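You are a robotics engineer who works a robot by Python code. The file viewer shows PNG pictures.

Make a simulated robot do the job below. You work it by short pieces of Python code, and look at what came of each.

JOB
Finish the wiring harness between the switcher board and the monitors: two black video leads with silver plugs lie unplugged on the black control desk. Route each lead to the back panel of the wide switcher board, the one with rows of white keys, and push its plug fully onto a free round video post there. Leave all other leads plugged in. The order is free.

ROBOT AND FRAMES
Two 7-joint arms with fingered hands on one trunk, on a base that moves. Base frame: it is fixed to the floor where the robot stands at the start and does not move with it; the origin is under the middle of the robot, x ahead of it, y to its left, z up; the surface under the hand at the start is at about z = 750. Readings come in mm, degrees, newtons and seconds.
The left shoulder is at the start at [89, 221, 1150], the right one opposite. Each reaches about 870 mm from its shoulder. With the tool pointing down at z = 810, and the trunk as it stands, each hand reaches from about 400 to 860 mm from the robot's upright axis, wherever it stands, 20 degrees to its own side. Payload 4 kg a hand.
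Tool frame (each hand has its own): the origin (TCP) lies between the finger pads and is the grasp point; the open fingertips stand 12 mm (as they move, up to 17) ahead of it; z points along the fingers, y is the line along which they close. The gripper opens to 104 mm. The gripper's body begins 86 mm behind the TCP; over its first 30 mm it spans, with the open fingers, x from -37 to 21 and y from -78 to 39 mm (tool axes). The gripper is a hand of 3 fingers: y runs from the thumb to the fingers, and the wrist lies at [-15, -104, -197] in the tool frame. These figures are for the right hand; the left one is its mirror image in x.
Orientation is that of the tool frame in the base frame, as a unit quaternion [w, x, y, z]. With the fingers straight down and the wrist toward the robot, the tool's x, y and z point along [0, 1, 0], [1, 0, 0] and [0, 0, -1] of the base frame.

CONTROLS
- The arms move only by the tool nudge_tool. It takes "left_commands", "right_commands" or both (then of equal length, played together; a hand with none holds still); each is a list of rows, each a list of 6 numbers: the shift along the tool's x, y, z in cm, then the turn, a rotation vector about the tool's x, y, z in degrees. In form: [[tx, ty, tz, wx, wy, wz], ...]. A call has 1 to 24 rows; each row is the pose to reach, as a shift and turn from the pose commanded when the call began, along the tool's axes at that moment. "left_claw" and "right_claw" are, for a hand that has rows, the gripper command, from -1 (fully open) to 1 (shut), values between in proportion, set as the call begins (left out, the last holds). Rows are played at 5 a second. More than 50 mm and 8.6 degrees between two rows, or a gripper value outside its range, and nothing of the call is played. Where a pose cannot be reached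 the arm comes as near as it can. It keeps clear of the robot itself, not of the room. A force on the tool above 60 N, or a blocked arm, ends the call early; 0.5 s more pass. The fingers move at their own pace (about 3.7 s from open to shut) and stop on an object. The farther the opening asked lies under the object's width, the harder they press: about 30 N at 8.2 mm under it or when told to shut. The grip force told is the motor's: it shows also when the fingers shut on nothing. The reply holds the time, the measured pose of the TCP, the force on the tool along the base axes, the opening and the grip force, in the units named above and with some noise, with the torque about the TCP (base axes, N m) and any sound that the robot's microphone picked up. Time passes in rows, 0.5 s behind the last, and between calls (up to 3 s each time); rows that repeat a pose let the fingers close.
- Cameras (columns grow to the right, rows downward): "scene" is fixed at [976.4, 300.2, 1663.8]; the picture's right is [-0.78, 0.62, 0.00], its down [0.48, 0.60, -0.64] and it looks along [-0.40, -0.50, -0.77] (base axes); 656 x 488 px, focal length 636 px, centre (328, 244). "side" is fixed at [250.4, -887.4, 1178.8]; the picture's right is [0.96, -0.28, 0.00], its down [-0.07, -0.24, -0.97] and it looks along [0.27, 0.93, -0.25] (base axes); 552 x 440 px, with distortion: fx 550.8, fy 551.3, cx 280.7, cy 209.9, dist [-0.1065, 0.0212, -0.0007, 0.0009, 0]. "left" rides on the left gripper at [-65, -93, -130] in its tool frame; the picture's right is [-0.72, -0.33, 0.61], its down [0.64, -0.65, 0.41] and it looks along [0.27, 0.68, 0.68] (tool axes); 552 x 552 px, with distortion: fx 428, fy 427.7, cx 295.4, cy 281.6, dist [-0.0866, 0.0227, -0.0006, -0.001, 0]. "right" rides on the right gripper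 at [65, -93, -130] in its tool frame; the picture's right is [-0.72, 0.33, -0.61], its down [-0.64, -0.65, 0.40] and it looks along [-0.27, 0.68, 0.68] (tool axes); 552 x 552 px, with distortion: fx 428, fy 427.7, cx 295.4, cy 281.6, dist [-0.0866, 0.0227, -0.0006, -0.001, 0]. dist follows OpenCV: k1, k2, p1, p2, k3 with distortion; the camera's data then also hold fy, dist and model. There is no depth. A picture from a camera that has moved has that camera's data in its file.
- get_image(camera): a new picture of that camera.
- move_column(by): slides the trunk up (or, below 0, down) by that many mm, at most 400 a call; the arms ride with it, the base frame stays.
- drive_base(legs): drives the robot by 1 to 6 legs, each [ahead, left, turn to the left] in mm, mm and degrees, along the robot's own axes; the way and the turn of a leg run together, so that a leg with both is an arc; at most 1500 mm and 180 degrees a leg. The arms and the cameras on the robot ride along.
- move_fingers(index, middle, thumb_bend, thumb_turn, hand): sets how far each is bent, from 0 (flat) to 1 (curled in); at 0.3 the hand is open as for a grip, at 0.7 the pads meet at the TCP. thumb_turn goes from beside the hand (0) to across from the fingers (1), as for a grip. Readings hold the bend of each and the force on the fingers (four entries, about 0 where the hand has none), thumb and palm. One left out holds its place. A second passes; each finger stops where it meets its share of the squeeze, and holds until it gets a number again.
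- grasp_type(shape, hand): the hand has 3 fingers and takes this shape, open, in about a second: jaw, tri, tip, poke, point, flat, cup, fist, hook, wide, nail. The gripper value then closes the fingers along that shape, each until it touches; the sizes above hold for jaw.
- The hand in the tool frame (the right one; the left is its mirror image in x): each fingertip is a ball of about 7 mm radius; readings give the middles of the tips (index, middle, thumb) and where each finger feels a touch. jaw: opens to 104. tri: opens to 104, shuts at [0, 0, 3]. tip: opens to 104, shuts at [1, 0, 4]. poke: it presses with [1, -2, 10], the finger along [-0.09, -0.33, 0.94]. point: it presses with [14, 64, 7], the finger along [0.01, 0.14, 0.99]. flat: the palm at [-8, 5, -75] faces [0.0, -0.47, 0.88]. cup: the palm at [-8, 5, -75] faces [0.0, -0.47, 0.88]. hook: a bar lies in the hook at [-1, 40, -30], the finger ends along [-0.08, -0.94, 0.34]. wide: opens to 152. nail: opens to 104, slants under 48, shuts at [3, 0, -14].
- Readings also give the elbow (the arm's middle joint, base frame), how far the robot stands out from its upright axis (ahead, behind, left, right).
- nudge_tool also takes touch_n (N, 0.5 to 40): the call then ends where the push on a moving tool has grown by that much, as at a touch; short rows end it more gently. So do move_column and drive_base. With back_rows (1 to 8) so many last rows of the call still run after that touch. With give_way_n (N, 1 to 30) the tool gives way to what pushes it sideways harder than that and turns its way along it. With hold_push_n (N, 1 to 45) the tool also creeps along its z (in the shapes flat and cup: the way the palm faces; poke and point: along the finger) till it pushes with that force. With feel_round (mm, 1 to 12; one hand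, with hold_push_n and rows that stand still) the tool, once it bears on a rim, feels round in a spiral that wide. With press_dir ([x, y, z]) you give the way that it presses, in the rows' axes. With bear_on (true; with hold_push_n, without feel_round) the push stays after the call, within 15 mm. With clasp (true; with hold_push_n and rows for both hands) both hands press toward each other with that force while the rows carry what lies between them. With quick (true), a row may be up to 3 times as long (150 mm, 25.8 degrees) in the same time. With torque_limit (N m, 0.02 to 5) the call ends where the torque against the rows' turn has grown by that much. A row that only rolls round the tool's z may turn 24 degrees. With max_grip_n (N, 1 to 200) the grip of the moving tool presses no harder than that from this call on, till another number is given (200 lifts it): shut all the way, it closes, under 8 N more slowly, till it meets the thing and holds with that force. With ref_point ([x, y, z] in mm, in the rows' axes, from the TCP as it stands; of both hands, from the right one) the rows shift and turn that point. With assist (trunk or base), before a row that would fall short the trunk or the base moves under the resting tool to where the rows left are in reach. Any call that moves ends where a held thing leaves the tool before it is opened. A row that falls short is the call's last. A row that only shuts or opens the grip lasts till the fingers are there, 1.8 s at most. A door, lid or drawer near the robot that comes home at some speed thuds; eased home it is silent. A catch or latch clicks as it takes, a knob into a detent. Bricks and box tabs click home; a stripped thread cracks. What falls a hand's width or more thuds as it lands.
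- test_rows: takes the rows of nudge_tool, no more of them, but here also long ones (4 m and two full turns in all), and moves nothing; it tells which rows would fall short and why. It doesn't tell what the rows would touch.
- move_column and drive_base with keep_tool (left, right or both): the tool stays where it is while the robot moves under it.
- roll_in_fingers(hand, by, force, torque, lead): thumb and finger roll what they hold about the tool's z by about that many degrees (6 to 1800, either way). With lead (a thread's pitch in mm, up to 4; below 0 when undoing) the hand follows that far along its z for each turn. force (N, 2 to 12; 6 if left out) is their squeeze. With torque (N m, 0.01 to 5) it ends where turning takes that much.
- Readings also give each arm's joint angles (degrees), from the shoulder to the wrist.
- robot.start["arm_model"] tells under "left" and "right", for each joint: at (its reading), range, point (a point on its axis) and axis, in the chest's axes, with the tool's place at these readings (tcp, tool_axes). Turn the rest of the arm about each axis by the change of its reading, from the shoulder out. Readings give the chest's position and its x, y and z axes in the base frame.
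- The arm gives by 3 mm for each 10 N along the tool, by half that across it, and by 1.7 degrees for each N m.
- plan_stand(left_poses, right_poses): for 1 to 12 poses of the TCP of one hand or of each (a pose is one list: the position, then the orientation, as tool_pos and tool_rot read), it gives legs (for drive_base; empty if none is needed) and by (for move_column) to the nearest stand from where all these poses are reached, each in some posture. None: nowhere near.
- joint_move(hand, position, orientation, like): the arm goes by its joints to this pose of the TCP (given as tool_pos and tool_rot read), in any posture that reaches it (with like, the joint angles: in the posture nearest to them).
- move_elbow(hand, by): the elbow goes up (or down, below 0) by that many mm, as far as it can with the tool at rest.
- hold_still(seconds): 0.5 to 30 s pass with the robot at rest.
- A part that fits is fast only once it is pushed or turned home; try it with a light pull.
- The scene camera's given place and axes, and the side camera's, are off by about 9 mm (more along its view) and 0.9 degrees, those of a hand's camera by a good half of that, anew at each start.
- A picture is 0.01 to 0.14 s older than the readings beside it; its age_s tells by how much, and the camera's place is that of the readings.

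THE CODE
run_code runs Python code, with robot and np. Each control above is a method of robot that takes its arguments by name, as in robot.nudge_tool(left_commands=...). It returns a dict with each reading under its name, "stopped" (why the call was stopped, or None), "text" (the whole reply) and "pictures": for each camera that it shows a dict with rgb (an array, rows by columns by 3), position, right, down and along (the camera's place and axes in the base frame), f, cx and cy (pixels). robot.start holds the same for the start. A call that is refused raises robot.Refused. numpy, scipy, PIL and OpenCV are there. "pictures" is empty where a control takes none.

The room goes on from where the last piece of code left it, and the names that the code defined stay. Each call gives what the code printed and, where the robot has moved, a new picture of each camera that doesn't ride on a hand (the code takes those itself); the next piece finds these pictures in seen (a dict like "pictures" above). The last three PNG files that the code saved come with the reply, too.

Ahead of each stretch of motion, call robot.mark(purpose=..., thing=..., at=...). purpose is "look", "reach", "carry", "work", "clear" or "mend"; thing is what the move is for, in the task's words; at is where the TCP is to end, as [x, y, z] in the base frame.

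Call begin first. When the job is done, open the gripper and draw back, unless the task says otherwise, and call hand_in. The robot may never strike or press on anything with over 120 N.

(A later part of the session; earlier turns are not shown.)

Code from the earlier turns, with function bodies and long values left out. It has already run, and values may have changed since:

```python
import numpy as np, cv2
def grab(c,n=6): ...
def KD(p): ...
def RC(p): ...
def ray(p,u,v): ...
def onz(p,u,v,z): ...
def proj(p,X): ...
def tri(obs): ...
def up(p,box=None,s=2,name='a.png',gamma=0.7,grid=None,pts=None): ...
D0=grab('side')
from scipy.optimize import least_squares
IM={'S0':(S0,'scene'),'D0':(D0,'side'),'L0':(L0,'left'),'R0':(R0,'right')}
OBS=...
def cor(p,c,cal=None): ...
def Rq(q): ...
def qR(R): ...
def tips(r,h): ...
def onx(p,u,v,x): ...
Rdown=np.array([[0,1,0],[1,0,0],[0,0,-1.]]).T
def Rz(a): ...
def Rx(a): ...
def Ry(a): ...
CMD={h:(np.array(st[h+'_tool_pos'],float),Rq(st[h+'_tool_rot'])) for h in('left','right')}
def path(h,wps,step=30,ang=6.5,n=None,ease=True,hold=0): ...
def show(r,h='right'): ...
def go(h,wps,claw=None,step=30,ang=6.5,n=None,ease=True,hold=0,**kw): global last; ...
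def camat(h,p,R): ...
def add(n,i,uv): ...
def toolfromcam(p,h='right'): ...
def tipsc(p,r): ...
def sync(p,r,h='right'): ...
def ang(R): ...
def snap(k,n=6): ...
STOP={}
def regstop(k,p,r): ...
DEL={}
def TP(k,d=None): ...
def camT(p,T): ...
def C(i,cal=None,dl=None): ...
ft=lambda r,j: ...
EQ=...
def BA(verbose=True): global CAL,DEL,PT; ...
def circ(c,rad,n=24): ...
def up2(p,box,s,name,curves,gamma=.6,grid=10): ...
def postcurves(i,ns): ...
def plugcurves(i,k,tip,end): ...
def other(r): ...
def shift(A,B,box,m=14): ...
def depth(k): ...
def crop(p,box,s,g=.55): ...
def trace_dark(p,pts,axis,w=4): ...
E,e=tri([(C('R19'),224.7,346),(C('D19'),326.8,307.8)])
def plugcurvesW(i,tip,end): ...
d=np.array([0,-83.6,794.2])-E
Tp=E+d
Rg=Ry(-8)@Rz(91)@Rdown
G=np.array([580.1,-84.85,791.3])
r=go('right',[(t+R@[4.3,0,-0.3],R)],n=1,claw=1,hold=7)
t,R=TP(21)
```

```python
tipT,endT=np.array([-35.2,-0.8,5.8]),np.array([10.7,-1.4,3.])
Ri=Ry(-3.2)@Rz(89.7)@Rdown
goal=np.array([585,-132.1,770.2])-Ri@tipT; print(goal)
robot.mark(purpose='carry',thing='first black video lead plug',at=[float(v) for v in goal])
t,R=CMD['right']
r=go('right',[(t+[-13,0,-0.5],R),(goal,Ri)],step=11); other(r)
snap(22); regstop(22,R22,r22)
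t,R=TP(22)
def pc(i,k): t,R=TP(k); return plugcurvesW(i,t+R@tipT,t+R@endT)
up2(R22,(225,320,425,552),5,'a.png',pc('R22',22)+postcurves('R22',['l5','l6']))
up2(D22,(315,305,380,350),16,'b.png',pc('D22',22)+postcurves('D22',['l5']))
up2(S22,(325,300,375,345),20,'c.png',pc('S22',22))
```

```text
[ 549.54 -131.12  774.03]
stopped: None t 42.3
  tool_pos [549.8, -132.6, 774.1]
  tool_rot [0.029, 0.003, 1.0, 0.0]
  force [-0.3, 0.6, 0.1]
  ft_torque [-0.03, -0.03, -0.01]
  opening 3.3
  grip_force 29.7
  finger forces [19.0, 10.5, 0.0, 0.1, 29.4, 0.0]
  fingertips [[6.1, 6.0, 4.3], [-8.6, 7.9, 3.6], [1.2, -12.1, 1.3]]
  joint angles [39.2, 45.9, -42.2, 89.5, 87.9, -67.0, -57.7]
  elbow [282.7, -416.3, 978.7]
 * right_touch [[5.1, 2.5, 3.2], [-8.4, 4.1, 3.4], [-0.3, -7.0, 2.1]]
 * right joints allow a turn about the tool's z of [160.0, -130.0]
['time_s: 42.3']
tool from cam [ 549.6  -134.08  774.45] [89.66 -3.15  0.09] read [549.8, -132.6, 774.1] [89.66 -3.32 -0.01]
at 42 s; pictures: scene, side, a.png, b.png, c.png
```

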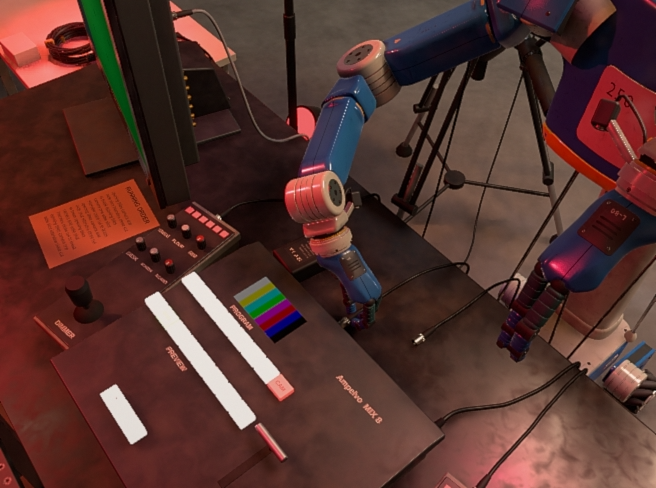

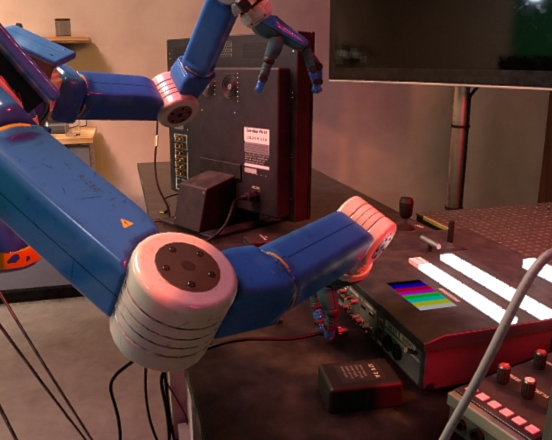

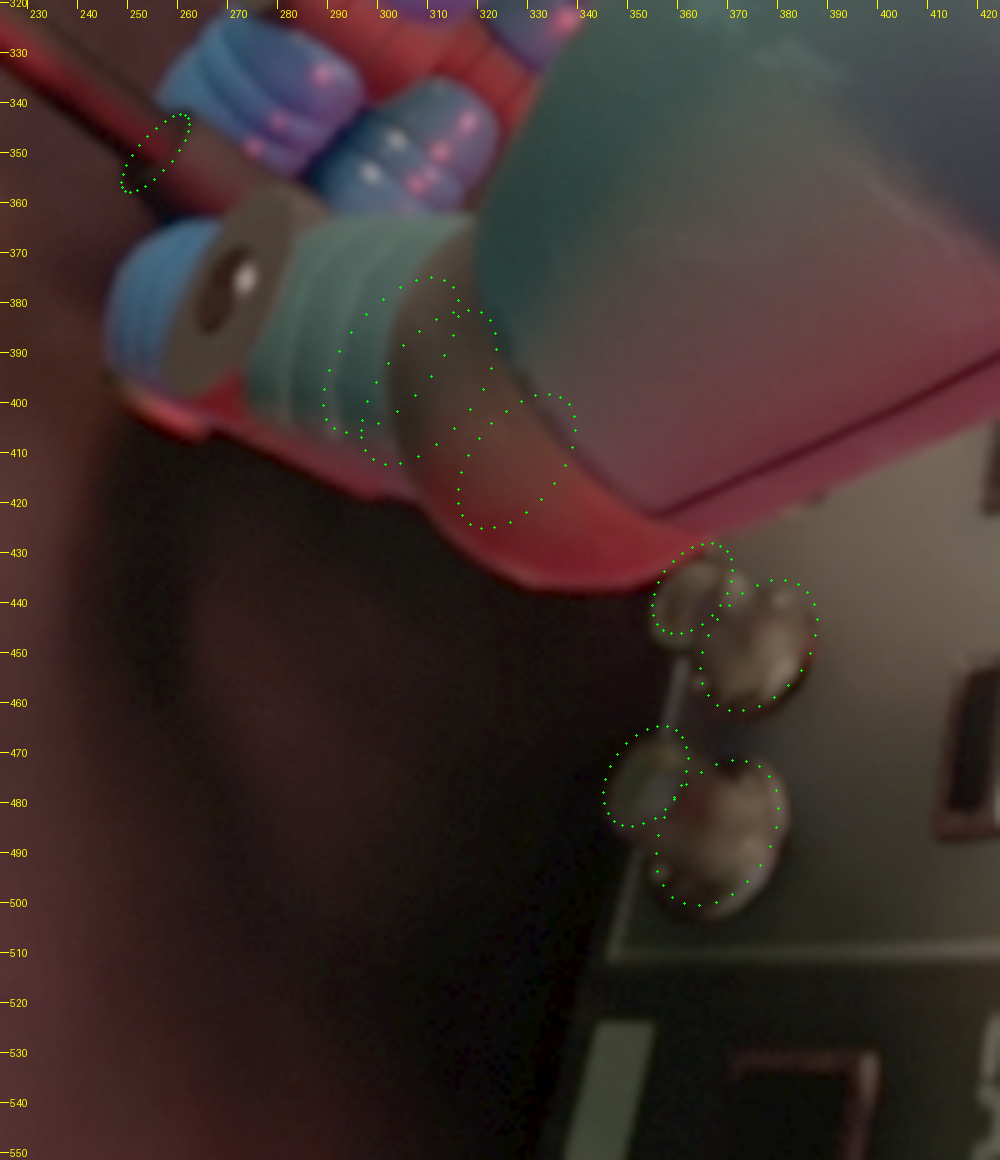

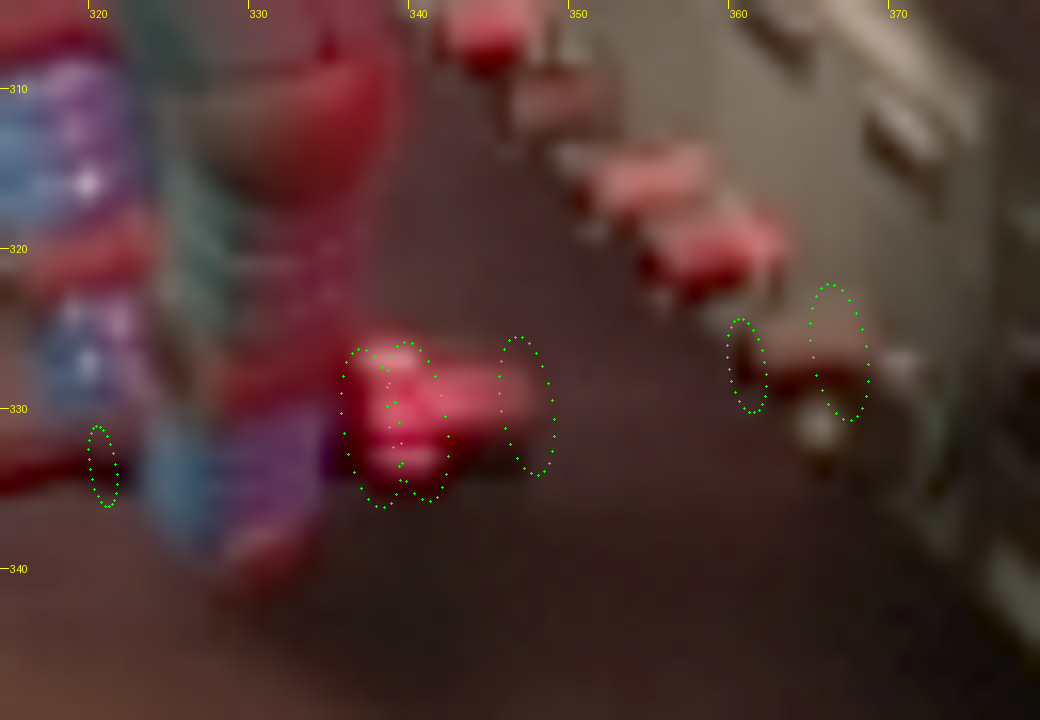

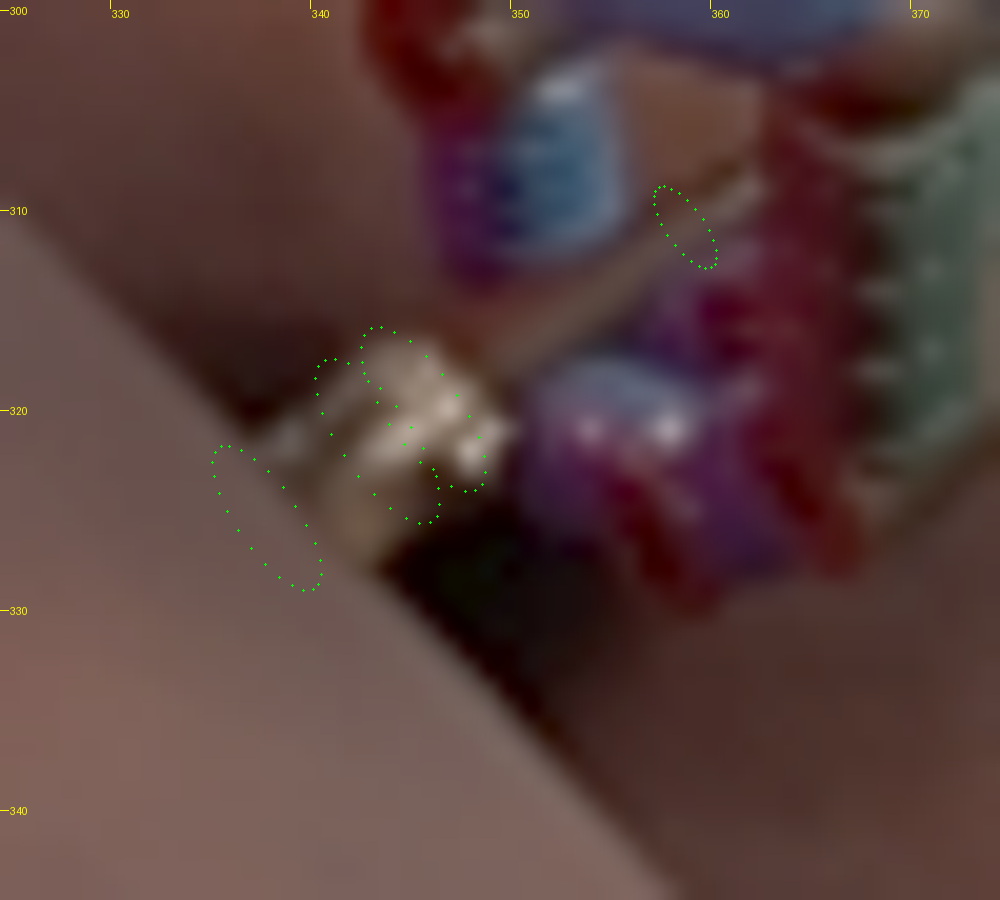

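```python
def refine(k,obs):
    def f(d):
        cam=C('R%d'%k,None,{k:d}); e=proj(cam,np.array([PT[n] for n in obs]))-np.array(list(obs.values()))
        return np.r_[d/np.array([1,1,1,.12,.12,.12]),e.ravel()/.8]
    s=least_squares(f,np.zeros(6)); DEL[k]=s.x; print('del',s.x,'res',s.fun[6:]*.8)
refine(22,{'l5':(362.3,439.8),'l6':(354,476.5),'pBR':(346.7,511),'wl':(349.7,524)})
t,R=TP(22); off=PT['l5']-(t+R@tipT); print(t,off)
X,e=tri([(C('S22'),345.2,321),(C('D22'),339.5,330.7)]);print(X,e,R.T@(X-t))
robot.mark(purpose='work',thing='first plug onto a free video post',at=[587,-131,774])
CMD['right']=(t,R); lat=np.array([0,off[1],off[2]])
if np.abs(lat).max()<2.5:
    r=go('right',[(t+lat+[16,0,0],R),(t+lat+[off[0]+15,0,0],R)],n=12,ease=False,touch_n=12); other(r)
    snap(23); regstop(23,R23,r23)
    up2(R23,(200,290,400,552),4.3,'a.png',pc('R23',23)+postcurves('R23',['l6']))
    up(D23,(330,305,385,345),18,'b.png',gamma=.55,grid=5)
```

```text
del [-0.26  1.11  0.08  0.01 -0.    0.02] res [ 0.34 -0.26 -0.77  0.8   0.28 -0.18  0.24 -0.66]
[ 549.44 -132.23  774.36] [25.66  1.07 -0.38]
[ 570.89 -133.51  770.89] [0.7, 0.7] [-21.23  -1.17   4.68]
stopped: None t 45.2
  tool_pos [589.0, -130.4, 773.9]
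  tool_rot [0.029, 0.003, 1.0, 0.0]
  force [-2.4, -0.1, -0.7]
  ft_torque [0.01, 0.04, -0.03]
  opening 3.3
  grip_force 30.1
  finger forces [19.0, 10.3, 0.0, 0.0, 29.1, 0.0]
  fingertips [[6.1, 6.0, 4.3], [-8.6, 7.9, 3.6], [1.2, -12.1, 1.3]]
  joint angles [44.0, 41.3, -42.4, 78.6, 89.2, -68.9, -62.8]
  elbow [307.0, -390.9, 987.6]
 * right_touch [[5.1, 3.5, 3.2], [-9.9, 2.3, 5.4], [0.6, -7.2, 2.7]]
 * right joints allow a turn about the tool's z of [180.0, -120.0]
['time_s: 45.2']
tool from cam [ 588.1  -130.79  773.39] [89.71 -3.14  0.07] read [589.0, -130.4, 773.9] [89.66 -3.32 -0.01]
at 45 s; pictures: scene, side, a.png, b.png
```

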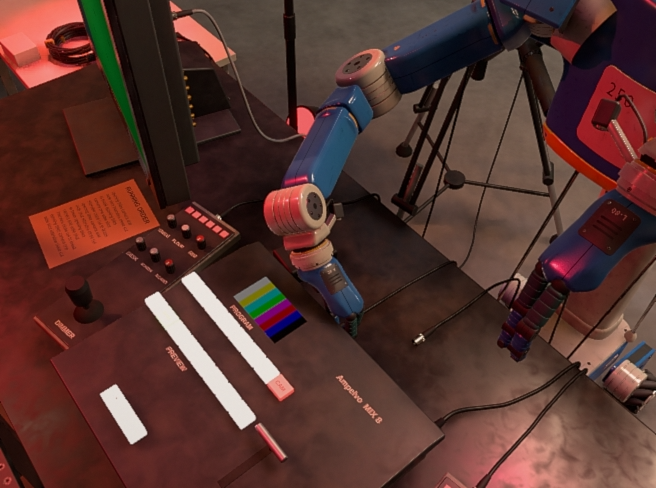

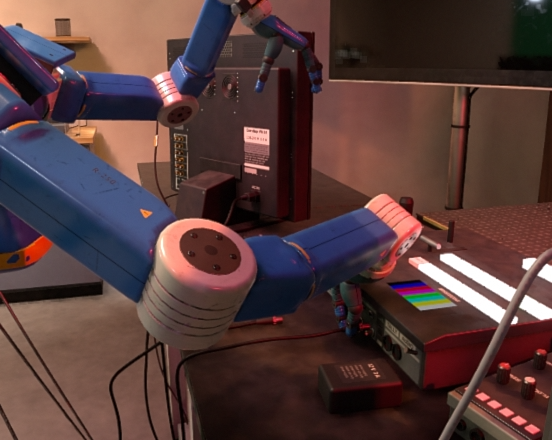

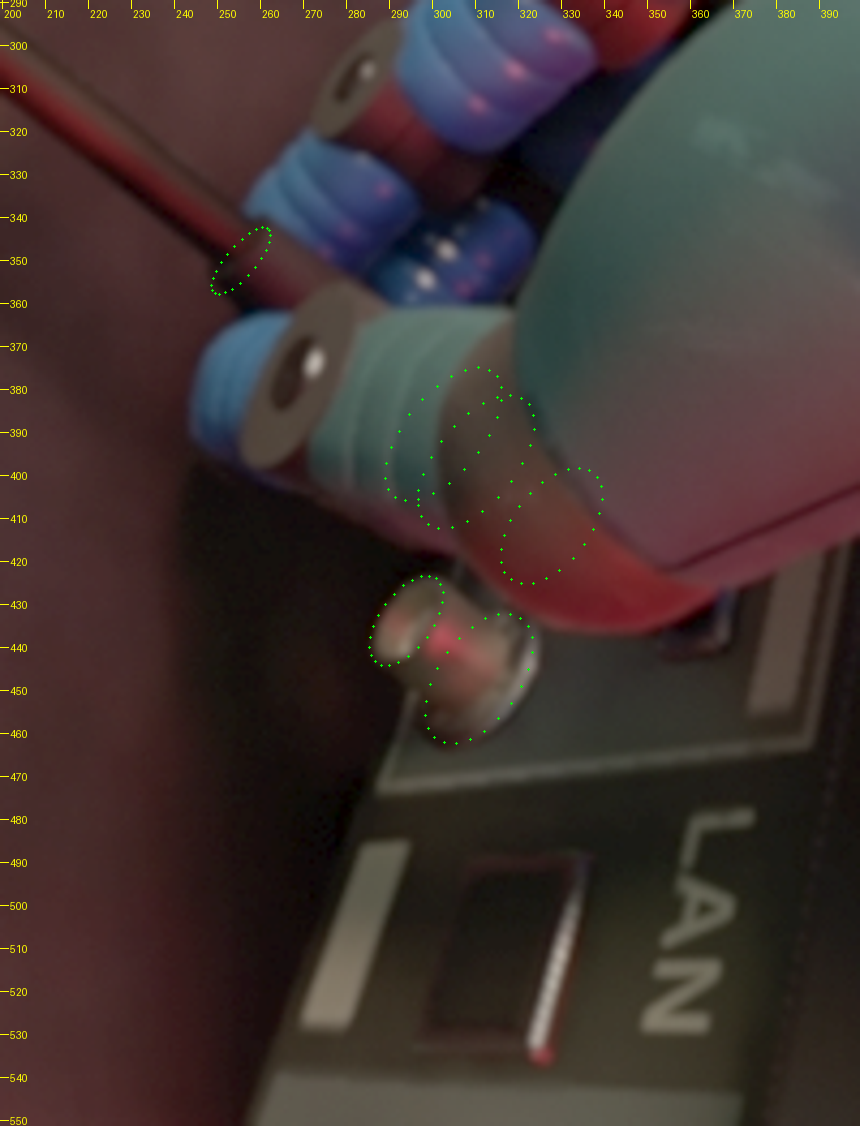

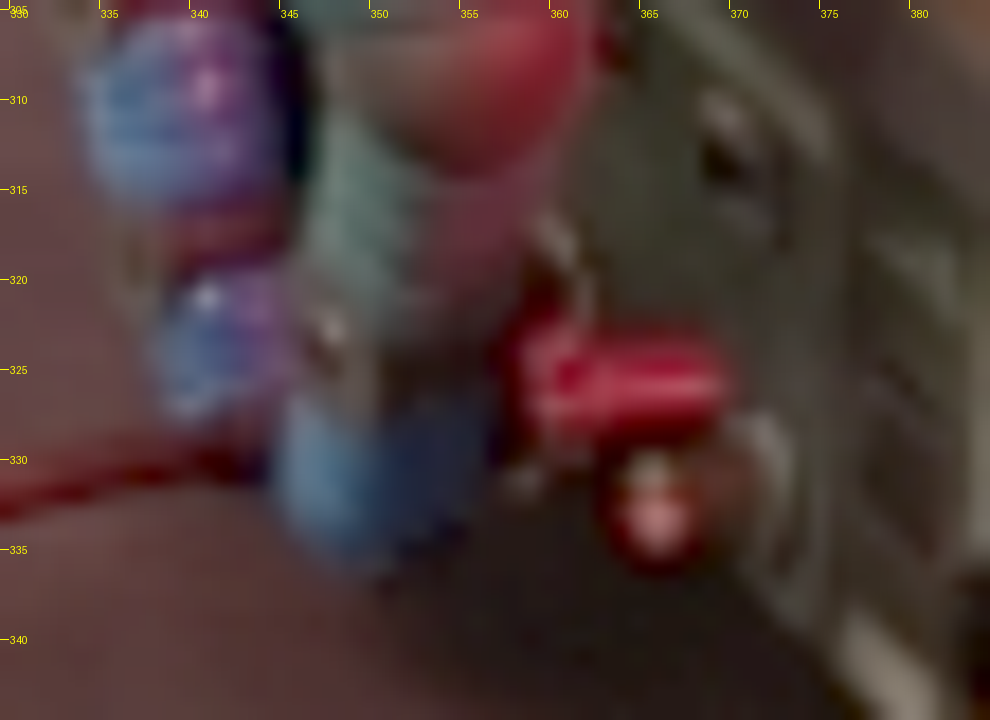

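```python
def depth2(k,A,bb,lb):
    B=IM['R%d'%k][0]; b=shift(A,B,bb,10); l=shift(A,B,lb,20); u=np.array([.79,.61])/2.27; w=np.array([.61,-.79])/2.4
    print(k,'boot',b,'label',l,'plug depth %.1f hand %.1f, lateral boot %.1f label %.1f'%((b[0]-l[0])@u,-l[0]@u,b[0]@w,l[0]@w))
dA=lambda k: depth2(k,R23,(240,338,262,358),(346,476,378,530))
t,R=CMD['right']; T23=(t.copy(),R)
r=go('right',[(t+[7,-0.5,0],R)],n=4,ease=False,touch_n=16); other(r)
snap(24); regstop(24,R24,r24); dA(24)
if not r['stopped']:
    robot.mark(purpose='work',thing='first plug: light pull to check that it holds',at=[586,-131,774])
    r=go('right',[(t+[-4,0,0],R)],n=6,ease=False,hold=2); other(r)
    snap(25); regstop(25,R25,r25); dA(25)
    a=np.vstack([D['rgb'][316:336,345:380] for D in (D0,D23,D24,D25)])
    up({'rgb':a},None,14,'a.png',gamma=.55)
```

```text
stopped: None t 46.3
  tool_pos [591.4, -130.7, 774.0]
  tool_rot [0.025, 0.001, 1.0, -0.001]
  force [-15.5, 0.1, -0.2]
  ft_torque [0.01, 0.02, 0.0]
  opening 3.3
  grip_force 29.9
  finger forces [18.8, 10.5, 0.1, 0.1, 29.1, 0.0]
  fingertips [[7.5, 5.2, 3.8], [-8.6, 7.9, 3.6], [2.5, -11.3, 2.1]]
  joint angles [44.6, 40.5, -42.5, 76.7, 89.6, -69.4, -63.8]
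  elbow [308.6, -386.7, 984.6]
 * right_touch [[7.1, 3.1, 3.5], [-9.1, 4.0, 3.3], [1.9, -6.6, 2.0]]
 * right joints allow a turn about the tool's z of [160.0, -110.0]
['time_s: 46.3']
tool from cam [ 589.73 -131.24  773.11] [89.95 -2.88  0.05] read [591.4, -130.7, 774.0] [89.88 -2.86 -0.12]
24 boot (array([-4.  , -1.75]), 0.98) label (array([-2.75, -2.25]), 1.0) plug depth -0.3 hand 1.6, lateral boot -0.4 label 0.0
stopped: None t 47.9
  tool_pos [588.0, -130.6, 775.7]
  tool_rot [0.029, 0.004, 1.0, 0.0]
  force [0.1, 0.4, 0.2]
  ft_torque [0.05, -0.02, -0.01]
  opening 3.2
  grip_force 30.1
  finger forces [16.4, 11.4, 0.1, 0.0, 27.9, 0.1]
  fingertips [[5.9, 7.1, 3.8], [-8.6, 7.9, 3.6], [1.0, -12.2, 1.0]]
  joint angles [43.6, 41.6, -42.2, 79.5, 89.0, -68.9, -62.4]
  elbow [306.9, -391.3, 982.5]
 * left_mean force [-0.54, 0.16, 0.07]
 * right_mean force [-0.55, 0.33, -0.12]
 * right_touch [[5.9, 2.8, 3.3], [-8.2, 4.2, 4.2], [0.7, -6.6, 1.7]]
 * right joints allow a turn about the tool's z of [180.0, -120.0]
['time_s: 47.9']
tool from cam [ 584.49 -131.    774.59] [89.6  -3.1   0.03] read [588.0, -130.6, 775.7] [89.54 -3.32 -0.01]
25 boot (array([ 0.25, -0.5 ]), 0.98) label (array([2.  , 1.25]), 1.0) plug depth -1.1 hand -1.0, lateral boot 0.2 label 0.1
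at 48 s; pictures: scene, side, a.png
```

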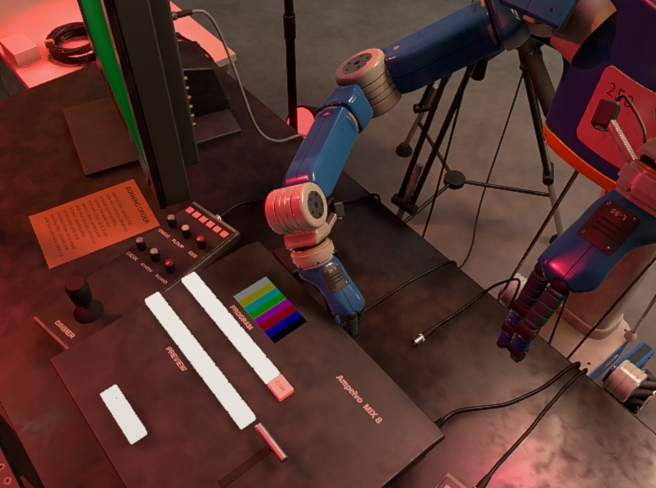

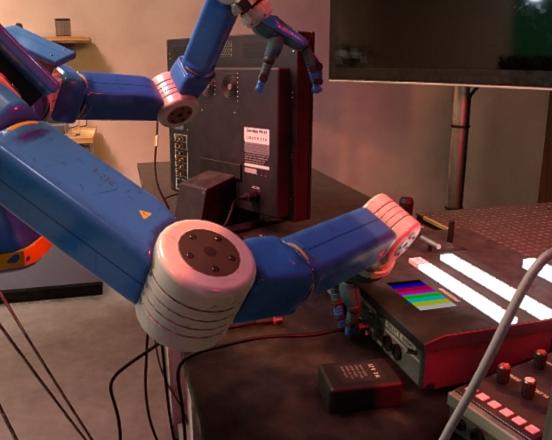

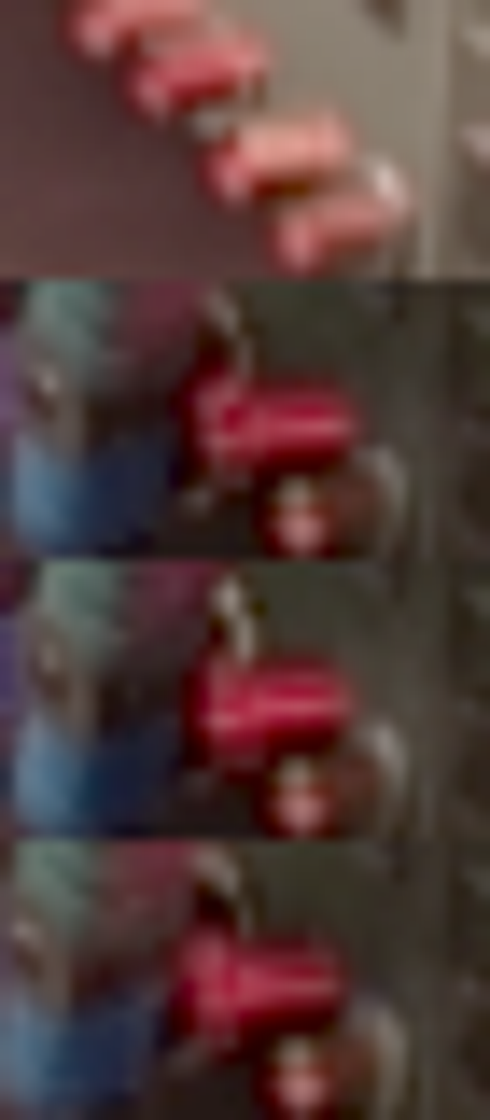

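```python
t,R=CMD['right']
r=go('right',[(t+[-3,0,0],R)],n=4,ease=False,hold=4,touch_n=4); other(r)
snap(26); regstop(26,R26,r26); dA(26)
a=np.vstack([D['rgb'][316:336,345:380] for D in (D23,D24,D25,D26)])
up({'rgb':a},None,14,'a.png',gamma=.55)
```

```text
stopped: None t 49.7
  tool_pos [583.9, -131.3, 774.9]
  tool_rot [0.028, 0.004, 1.0, 0.0]
  force [-0.3, -0.7, 0.0]
  ft_torque [0.01, 0.0, 0.01]
  opening 3.2
  grip_force 30.6
  finger forces [16.3, 11.3, 0.1, 0.0, 27.9, 0.1]
  fingertips [[5.9, 7.1, 3.8], [-8.6, 7.9, 3.6], [1.0, -12.2, 1.0]]
  joint angles [43.2, 42.0, -42.1, 80.4, 88.9, -68.8, -61.9]
  elbow [305.3, -396.1, 980.9]
 * left_mean force [-0.32, 0.18, -0.13]
 * right_mean force [0.14, 0.2, -0.07]
 * right_touch [[5.9, 3.1, 3.0], [-8.7, 4.4, 4.1], [0.8, -6.9, 1.8]]
 * right joints allow a turn about the tool's z of [170.0, -120.0]
['time_s: 49.7']
tool from cam [ 583.01 -131.09  773.57] [89.71 -3.15  0.11] read [583.9, -131.3, 774.9] [89.54 -3.21 -0.01]
26 boot (array([-0.5, -1. ]), 0.97) label (array([8.75, 6.25]), 0.99) plug depth -5.2 hand -4.7, lateral boot 0.2 label 0.2
at 50 s; pictures: scene, side, a.png
```

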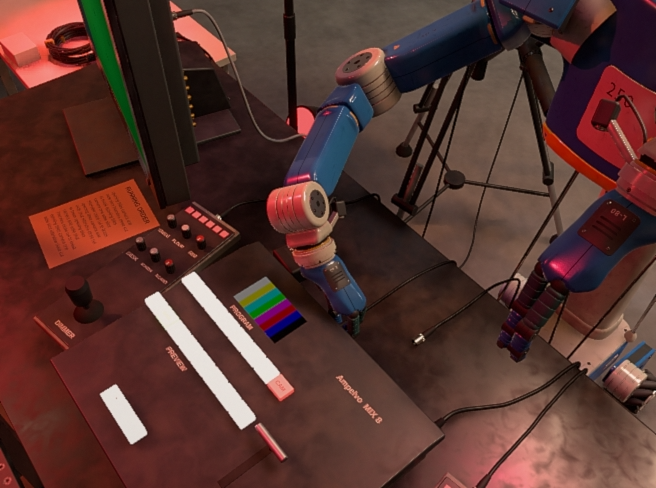

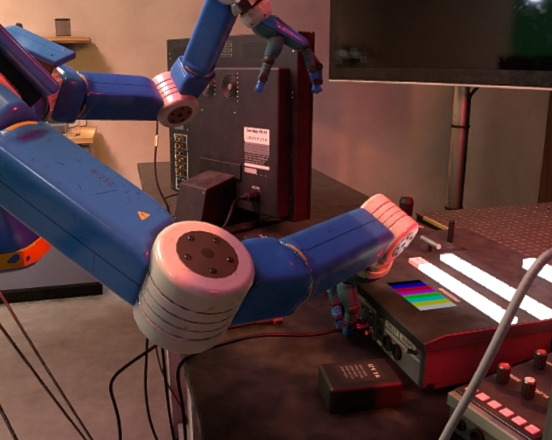

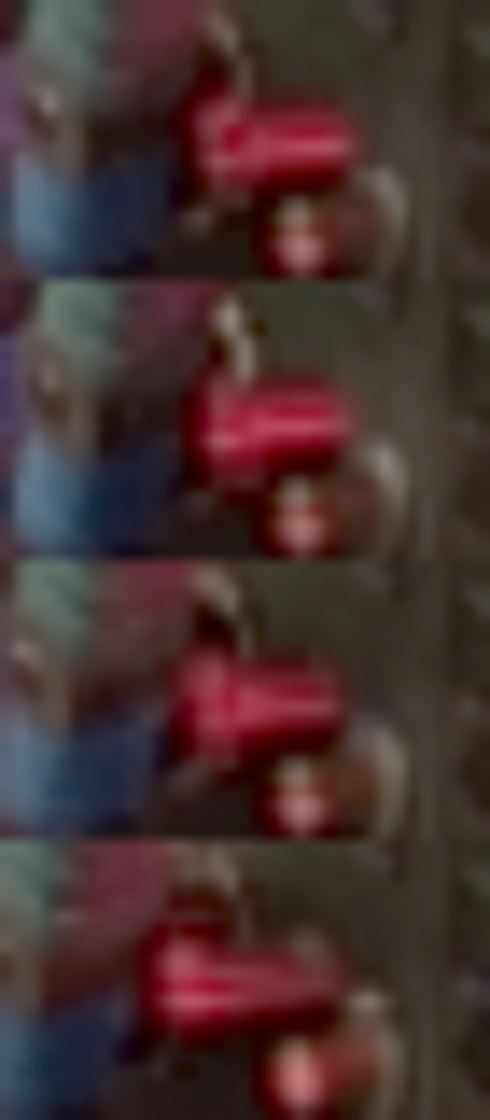

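```python
robot.mark(purpose='work',thing='first plug: lift clear and press home again',at=[590,-131,774])
t,R=CMD['right']
r=go('right',[(t+[-10,0,0],R),(T23[0],R),(T23[0]+[13,-1,0],R)],n=15,ease=False,hold=2,touch_n=34); other(r)
snap(27); regstop(27,R27,r27); dA(27)
a=np.vstack([D['rgb'][316:336,345:380] for D in (D23,D24,D25,D27)])
up({'rgb':a},None,14,'a.png',gamma=.55)
up(R27,(200,290,400,552),4.3,'b.png',gamma=.55)
```

```text
stopped: None t 53.3
  tool_pos [594.2, -130.7, 773.2]
  tool_rot [0.021, -0.001, 1.0, -0.002]
  force [-21.7, -0.1, 0.6]
  ft_torque [0.01, 0.04, 0.07]
  opening 3.3
  grip_force 29.7
  finger forces [18.4, 11.5, 0.1, 0.1, 28.4, 0.0]
  fingertips [[7.6, 7.2, 3.6], [-8.6, 7.9, 3.6], [5.6, -10.8, 1.8]]
  joint angles [45.1, 39.8, -42.2, 75.1, 89.7, -70.2, -64.7]
  elbow [312.2, -381.2, 983.7]
 * left_mean force [0.02, -0.06, -0.17]
 * right_mean force [-21.94, 0.44, -0.25]
 * right_touch [[7.2, 3.0, 3.4], [-10.0, 4.1, 2.9], [3.9, -6.1, 1.9]]
 * right joints allow a turn about the tool's z of [160.0, -110.0]
['time_s: 53.3']
tool from cam [ 592.35 -131.41  772.83] [90.18 -2.52  0.04] read [594.2, -130.7, 773.2] [90.11 -2.41 -0.23]
27 boot (array([-6.75, -7.  ]), 0.88) label (array([-6.25, -7.  ]), 0.99) plug depth -0.2 hand 4.1, lateral boot 0.6 label 0.7
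at 53 s; pictures: scene, side, a.png, b.png
```

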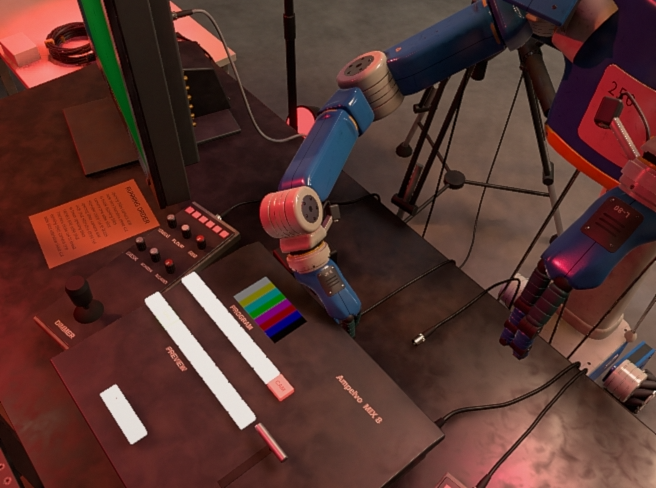

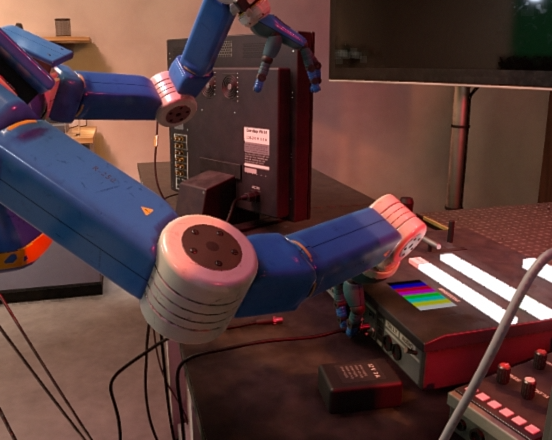

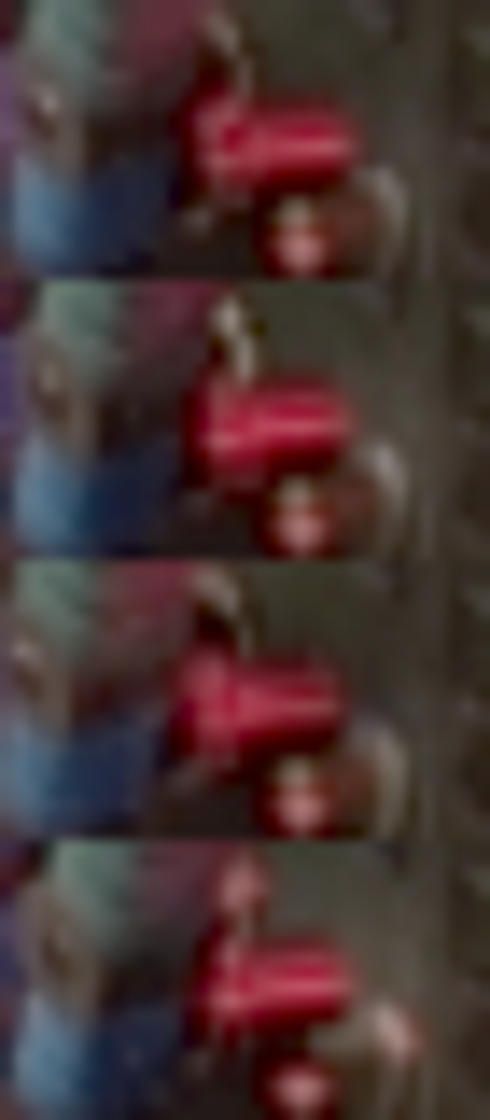

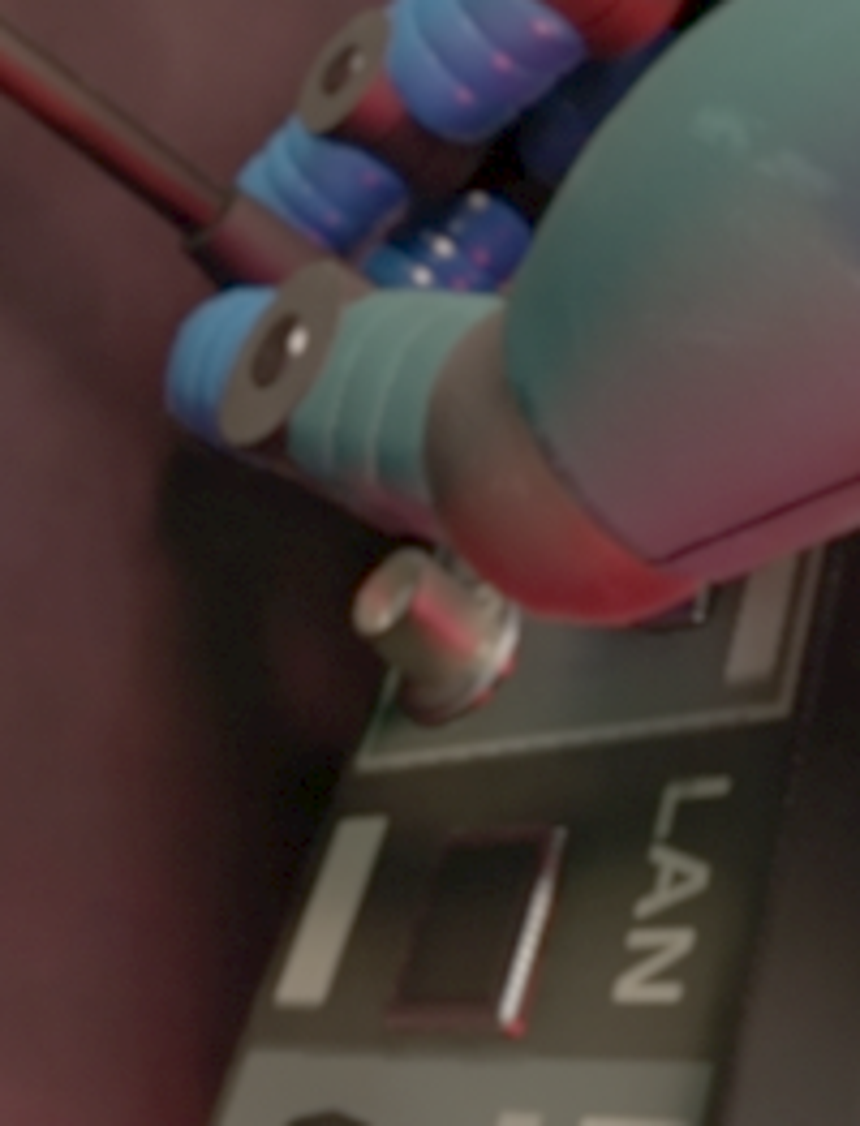

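```python
robot.mark(purpose='clear',thing='first plug',at=[591,-131,774])
t,R=CMD['right']
r=go('right',[(T23[0]+[3,-0.2,0],R)],n=3); other(r)
snap(28); regstop(28,R28,r28); dA(28)
r=go('right',[CMD['right']],n=1,claw=0.35); other(r)
snap(29); regstop(29,R29,r29); dA(29)
a=np.vstack([D['rgb'][316:340,335:380] for D in (D23,D27,D28,D29)])
up({'rgb':a},None,12,'a.png',gamma=.55)
t,R=TP(23); seatA=(t+R@tipT,t+R@endT)
up2(R29,(200,290,400,552),4.3,'b.png',plugcurvesW('R29',*seatA),gamma=.55)
```

```text
stopped: None t 54.3
  tool_pos [590.7, -129.8, 773.6]
  tool_rot [0.026, 0.001, 1.0, 0.0]
  force [-5.2, -0.1, 0.3]
  ft_torque [-0.02, 0.0, 0.02]
  opening 3.2
  grip_force 29.8
  finger forces [18.2, 9.8, 0.0, 0.0, 28.1, 0.0]
  fingertips [[7.6, 7.2, 3.6], [-8.6, 7.9, 3.6], [4.6, -11.3, 2.5]]
  joint angles [44.2, 40.6, -42.0, 77.5, 89.1, -69.4, -63.5]
  elbow [312.6, -385.0, 985.2]
 * right_touch [[7.3, 3.0, 2.8], [-8.7, 4.9, 3.0], [3.3, -7.4, 2.5]]
 * right joints allow a turn about the tool's z of [180.0, -120.0]
['time_s: 54.3']
tool from cam [ 590.49 -129.66  773.15] [89.82 -3.04  0.06] read [590.7, -129.8, 773.6] [89.89 -2.98 -0.  ]
28 boot (array([-3.75, -5.25]), 0.96) label (array([-3.25, -2.5 ]), 0.99) plug depth -0.9 hand 1.8, lateral boot 0.8 label -0.0
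stopped: None t 56.4
  tool_pos [591.6, -130.0, 773.3]
  tool_rot [0.026, 0.002, 1.0, 0.0]
  force [-0.5, 0.3, -0.1]
  ft_torque [0.02, 0.01, 0.0]
  opening 33.5
  grip_force 0.1
  finger forces [0.0, 0.1, 0.0, 0.0, 0.0, 0.1]
  fingertips [[5.8, 23.8, 4.4], [-10.8, 23.8, 3.8], [1.3, -25.4, 3.2]]
  joint angles [44.1, 40.7, -42.0, 77.6, 89.0, -69.3, -63.4]
  elbow [309.6, -386.0, 983.1]
 * left_mean force [-0.26, -0.05, 0.02]
 * right_mean force [-1.0, 0.32, -0.13]
 * right joints allow a turn about the tool's z of [180.0, -120.0]
['time_s: 56.4']
tool from cam [ 590.44 -131.1   771.94] [89.87 -3.05  0.11] read [591.6, -130.0, 773.3] [89.77 -2.98 -0.01]
29 boot (array([ -7., -10.]), 0.79) label (array([-1.75, -3.  ]), 0.99) plug depth -3.7 hand 1.4, lateral boot 1.5 label 0.5
at 56 s; pictures: scene, side, a.png, b.png
```

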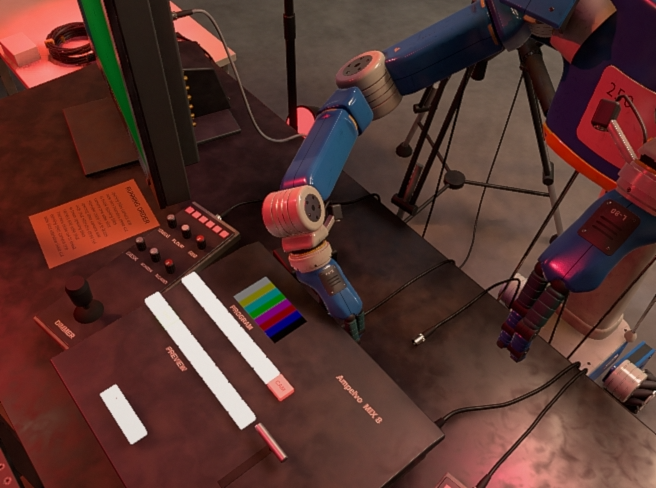

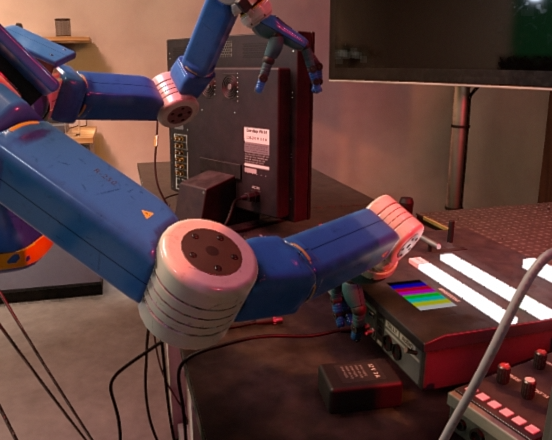

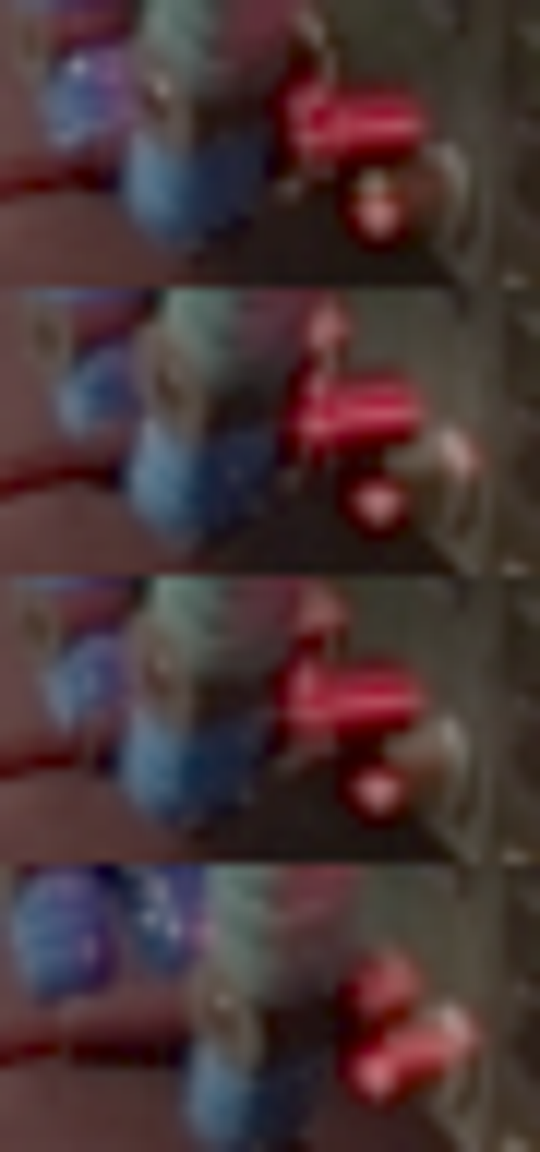

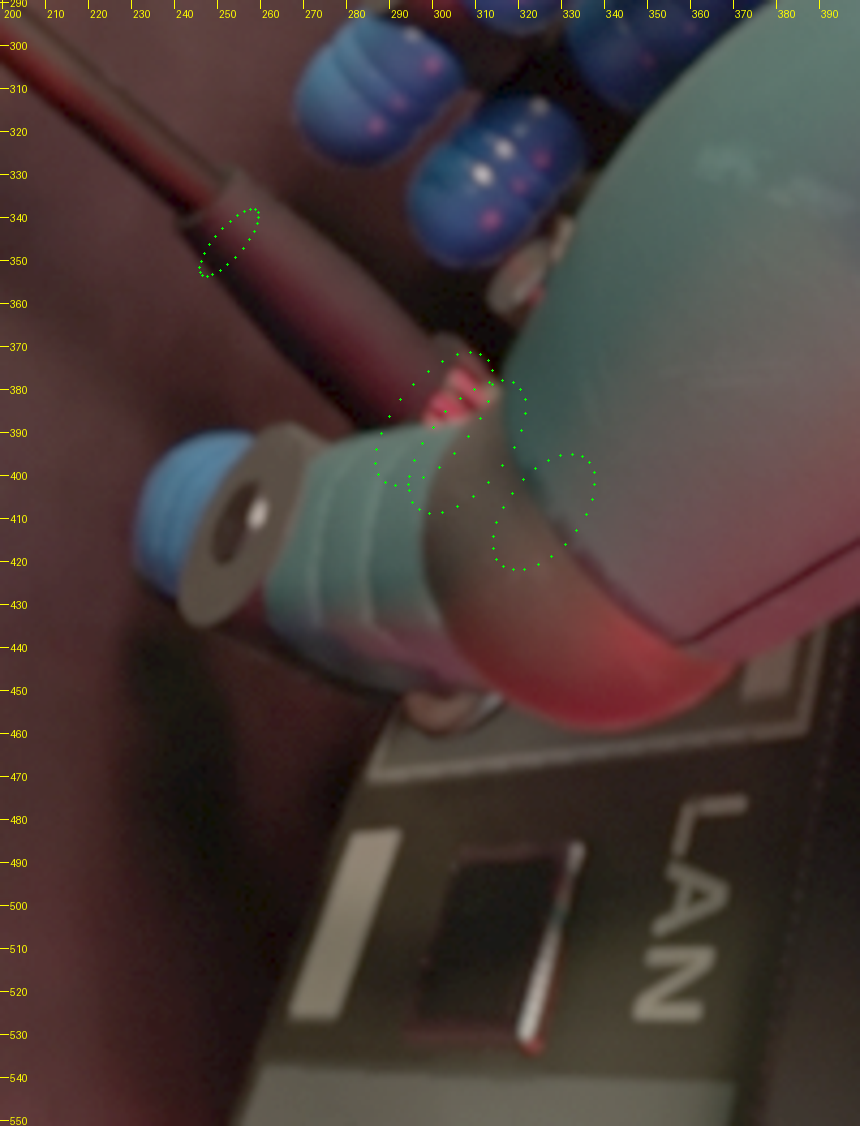

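```python
robot.mark(purpose='reach',thing='second black video lead plug',at=[468,-37,762])
t,R=CMD['right']
r=go('right',[(t+[-9,0,22],R),((562,-100,805),Rz(90)@Ry(0)@Rdown)],step=12); other(r)
snap(30,10); regstop(30,R30,r30)
up2(R30,(170,380,400,552),5,'b.png',plugcurvesW('R30',*seatA)+postcurves('R30',['l4','l6']),gamma=.55)
up(R30,(170,380,400,552),5,'c.png',gamma=.55,grid=10)
up(D30,(330,305,385,345),18,'a.png',gamma=.55,grid=5)
```

```text
stopped: None t 58.2
  tool_pos [562.4, -99.2, 804.9]
  tool_rot [0.001, -0.003, 1.0, -0.001]
  force [0.3, -0.9, 0.4]
  ft_torque [-0.01, 0.05, -0.02]
  opening 33.4
  grip_force 0.1
  finger forces [0.0, 0.0, 0.0, 0.0, 0.0, 0.0]
  fingertips [[5.8, 23.8, 4.4], [-10.8, 23.8, 3.8], [1.3, -25.4, 3.2]]
  joint angles [45.1, 41.5, -42.2, 85.7, 88.7, -72.3, -53.7]
  elbow [313.0, -387.7, 988.5]
 * right joints allow a turn about the tool's z of [200.0, -130.0]
['time_s: 58.2']
tool from cam [ 561.42 -100.52  804.53] [90.37  0.04 -0.02] read [562.4, -99.2, 804.9] [90.34 -0.11 -0.11]
at 58 s; pictures: scene, side, b.png, c.png, a.png
```

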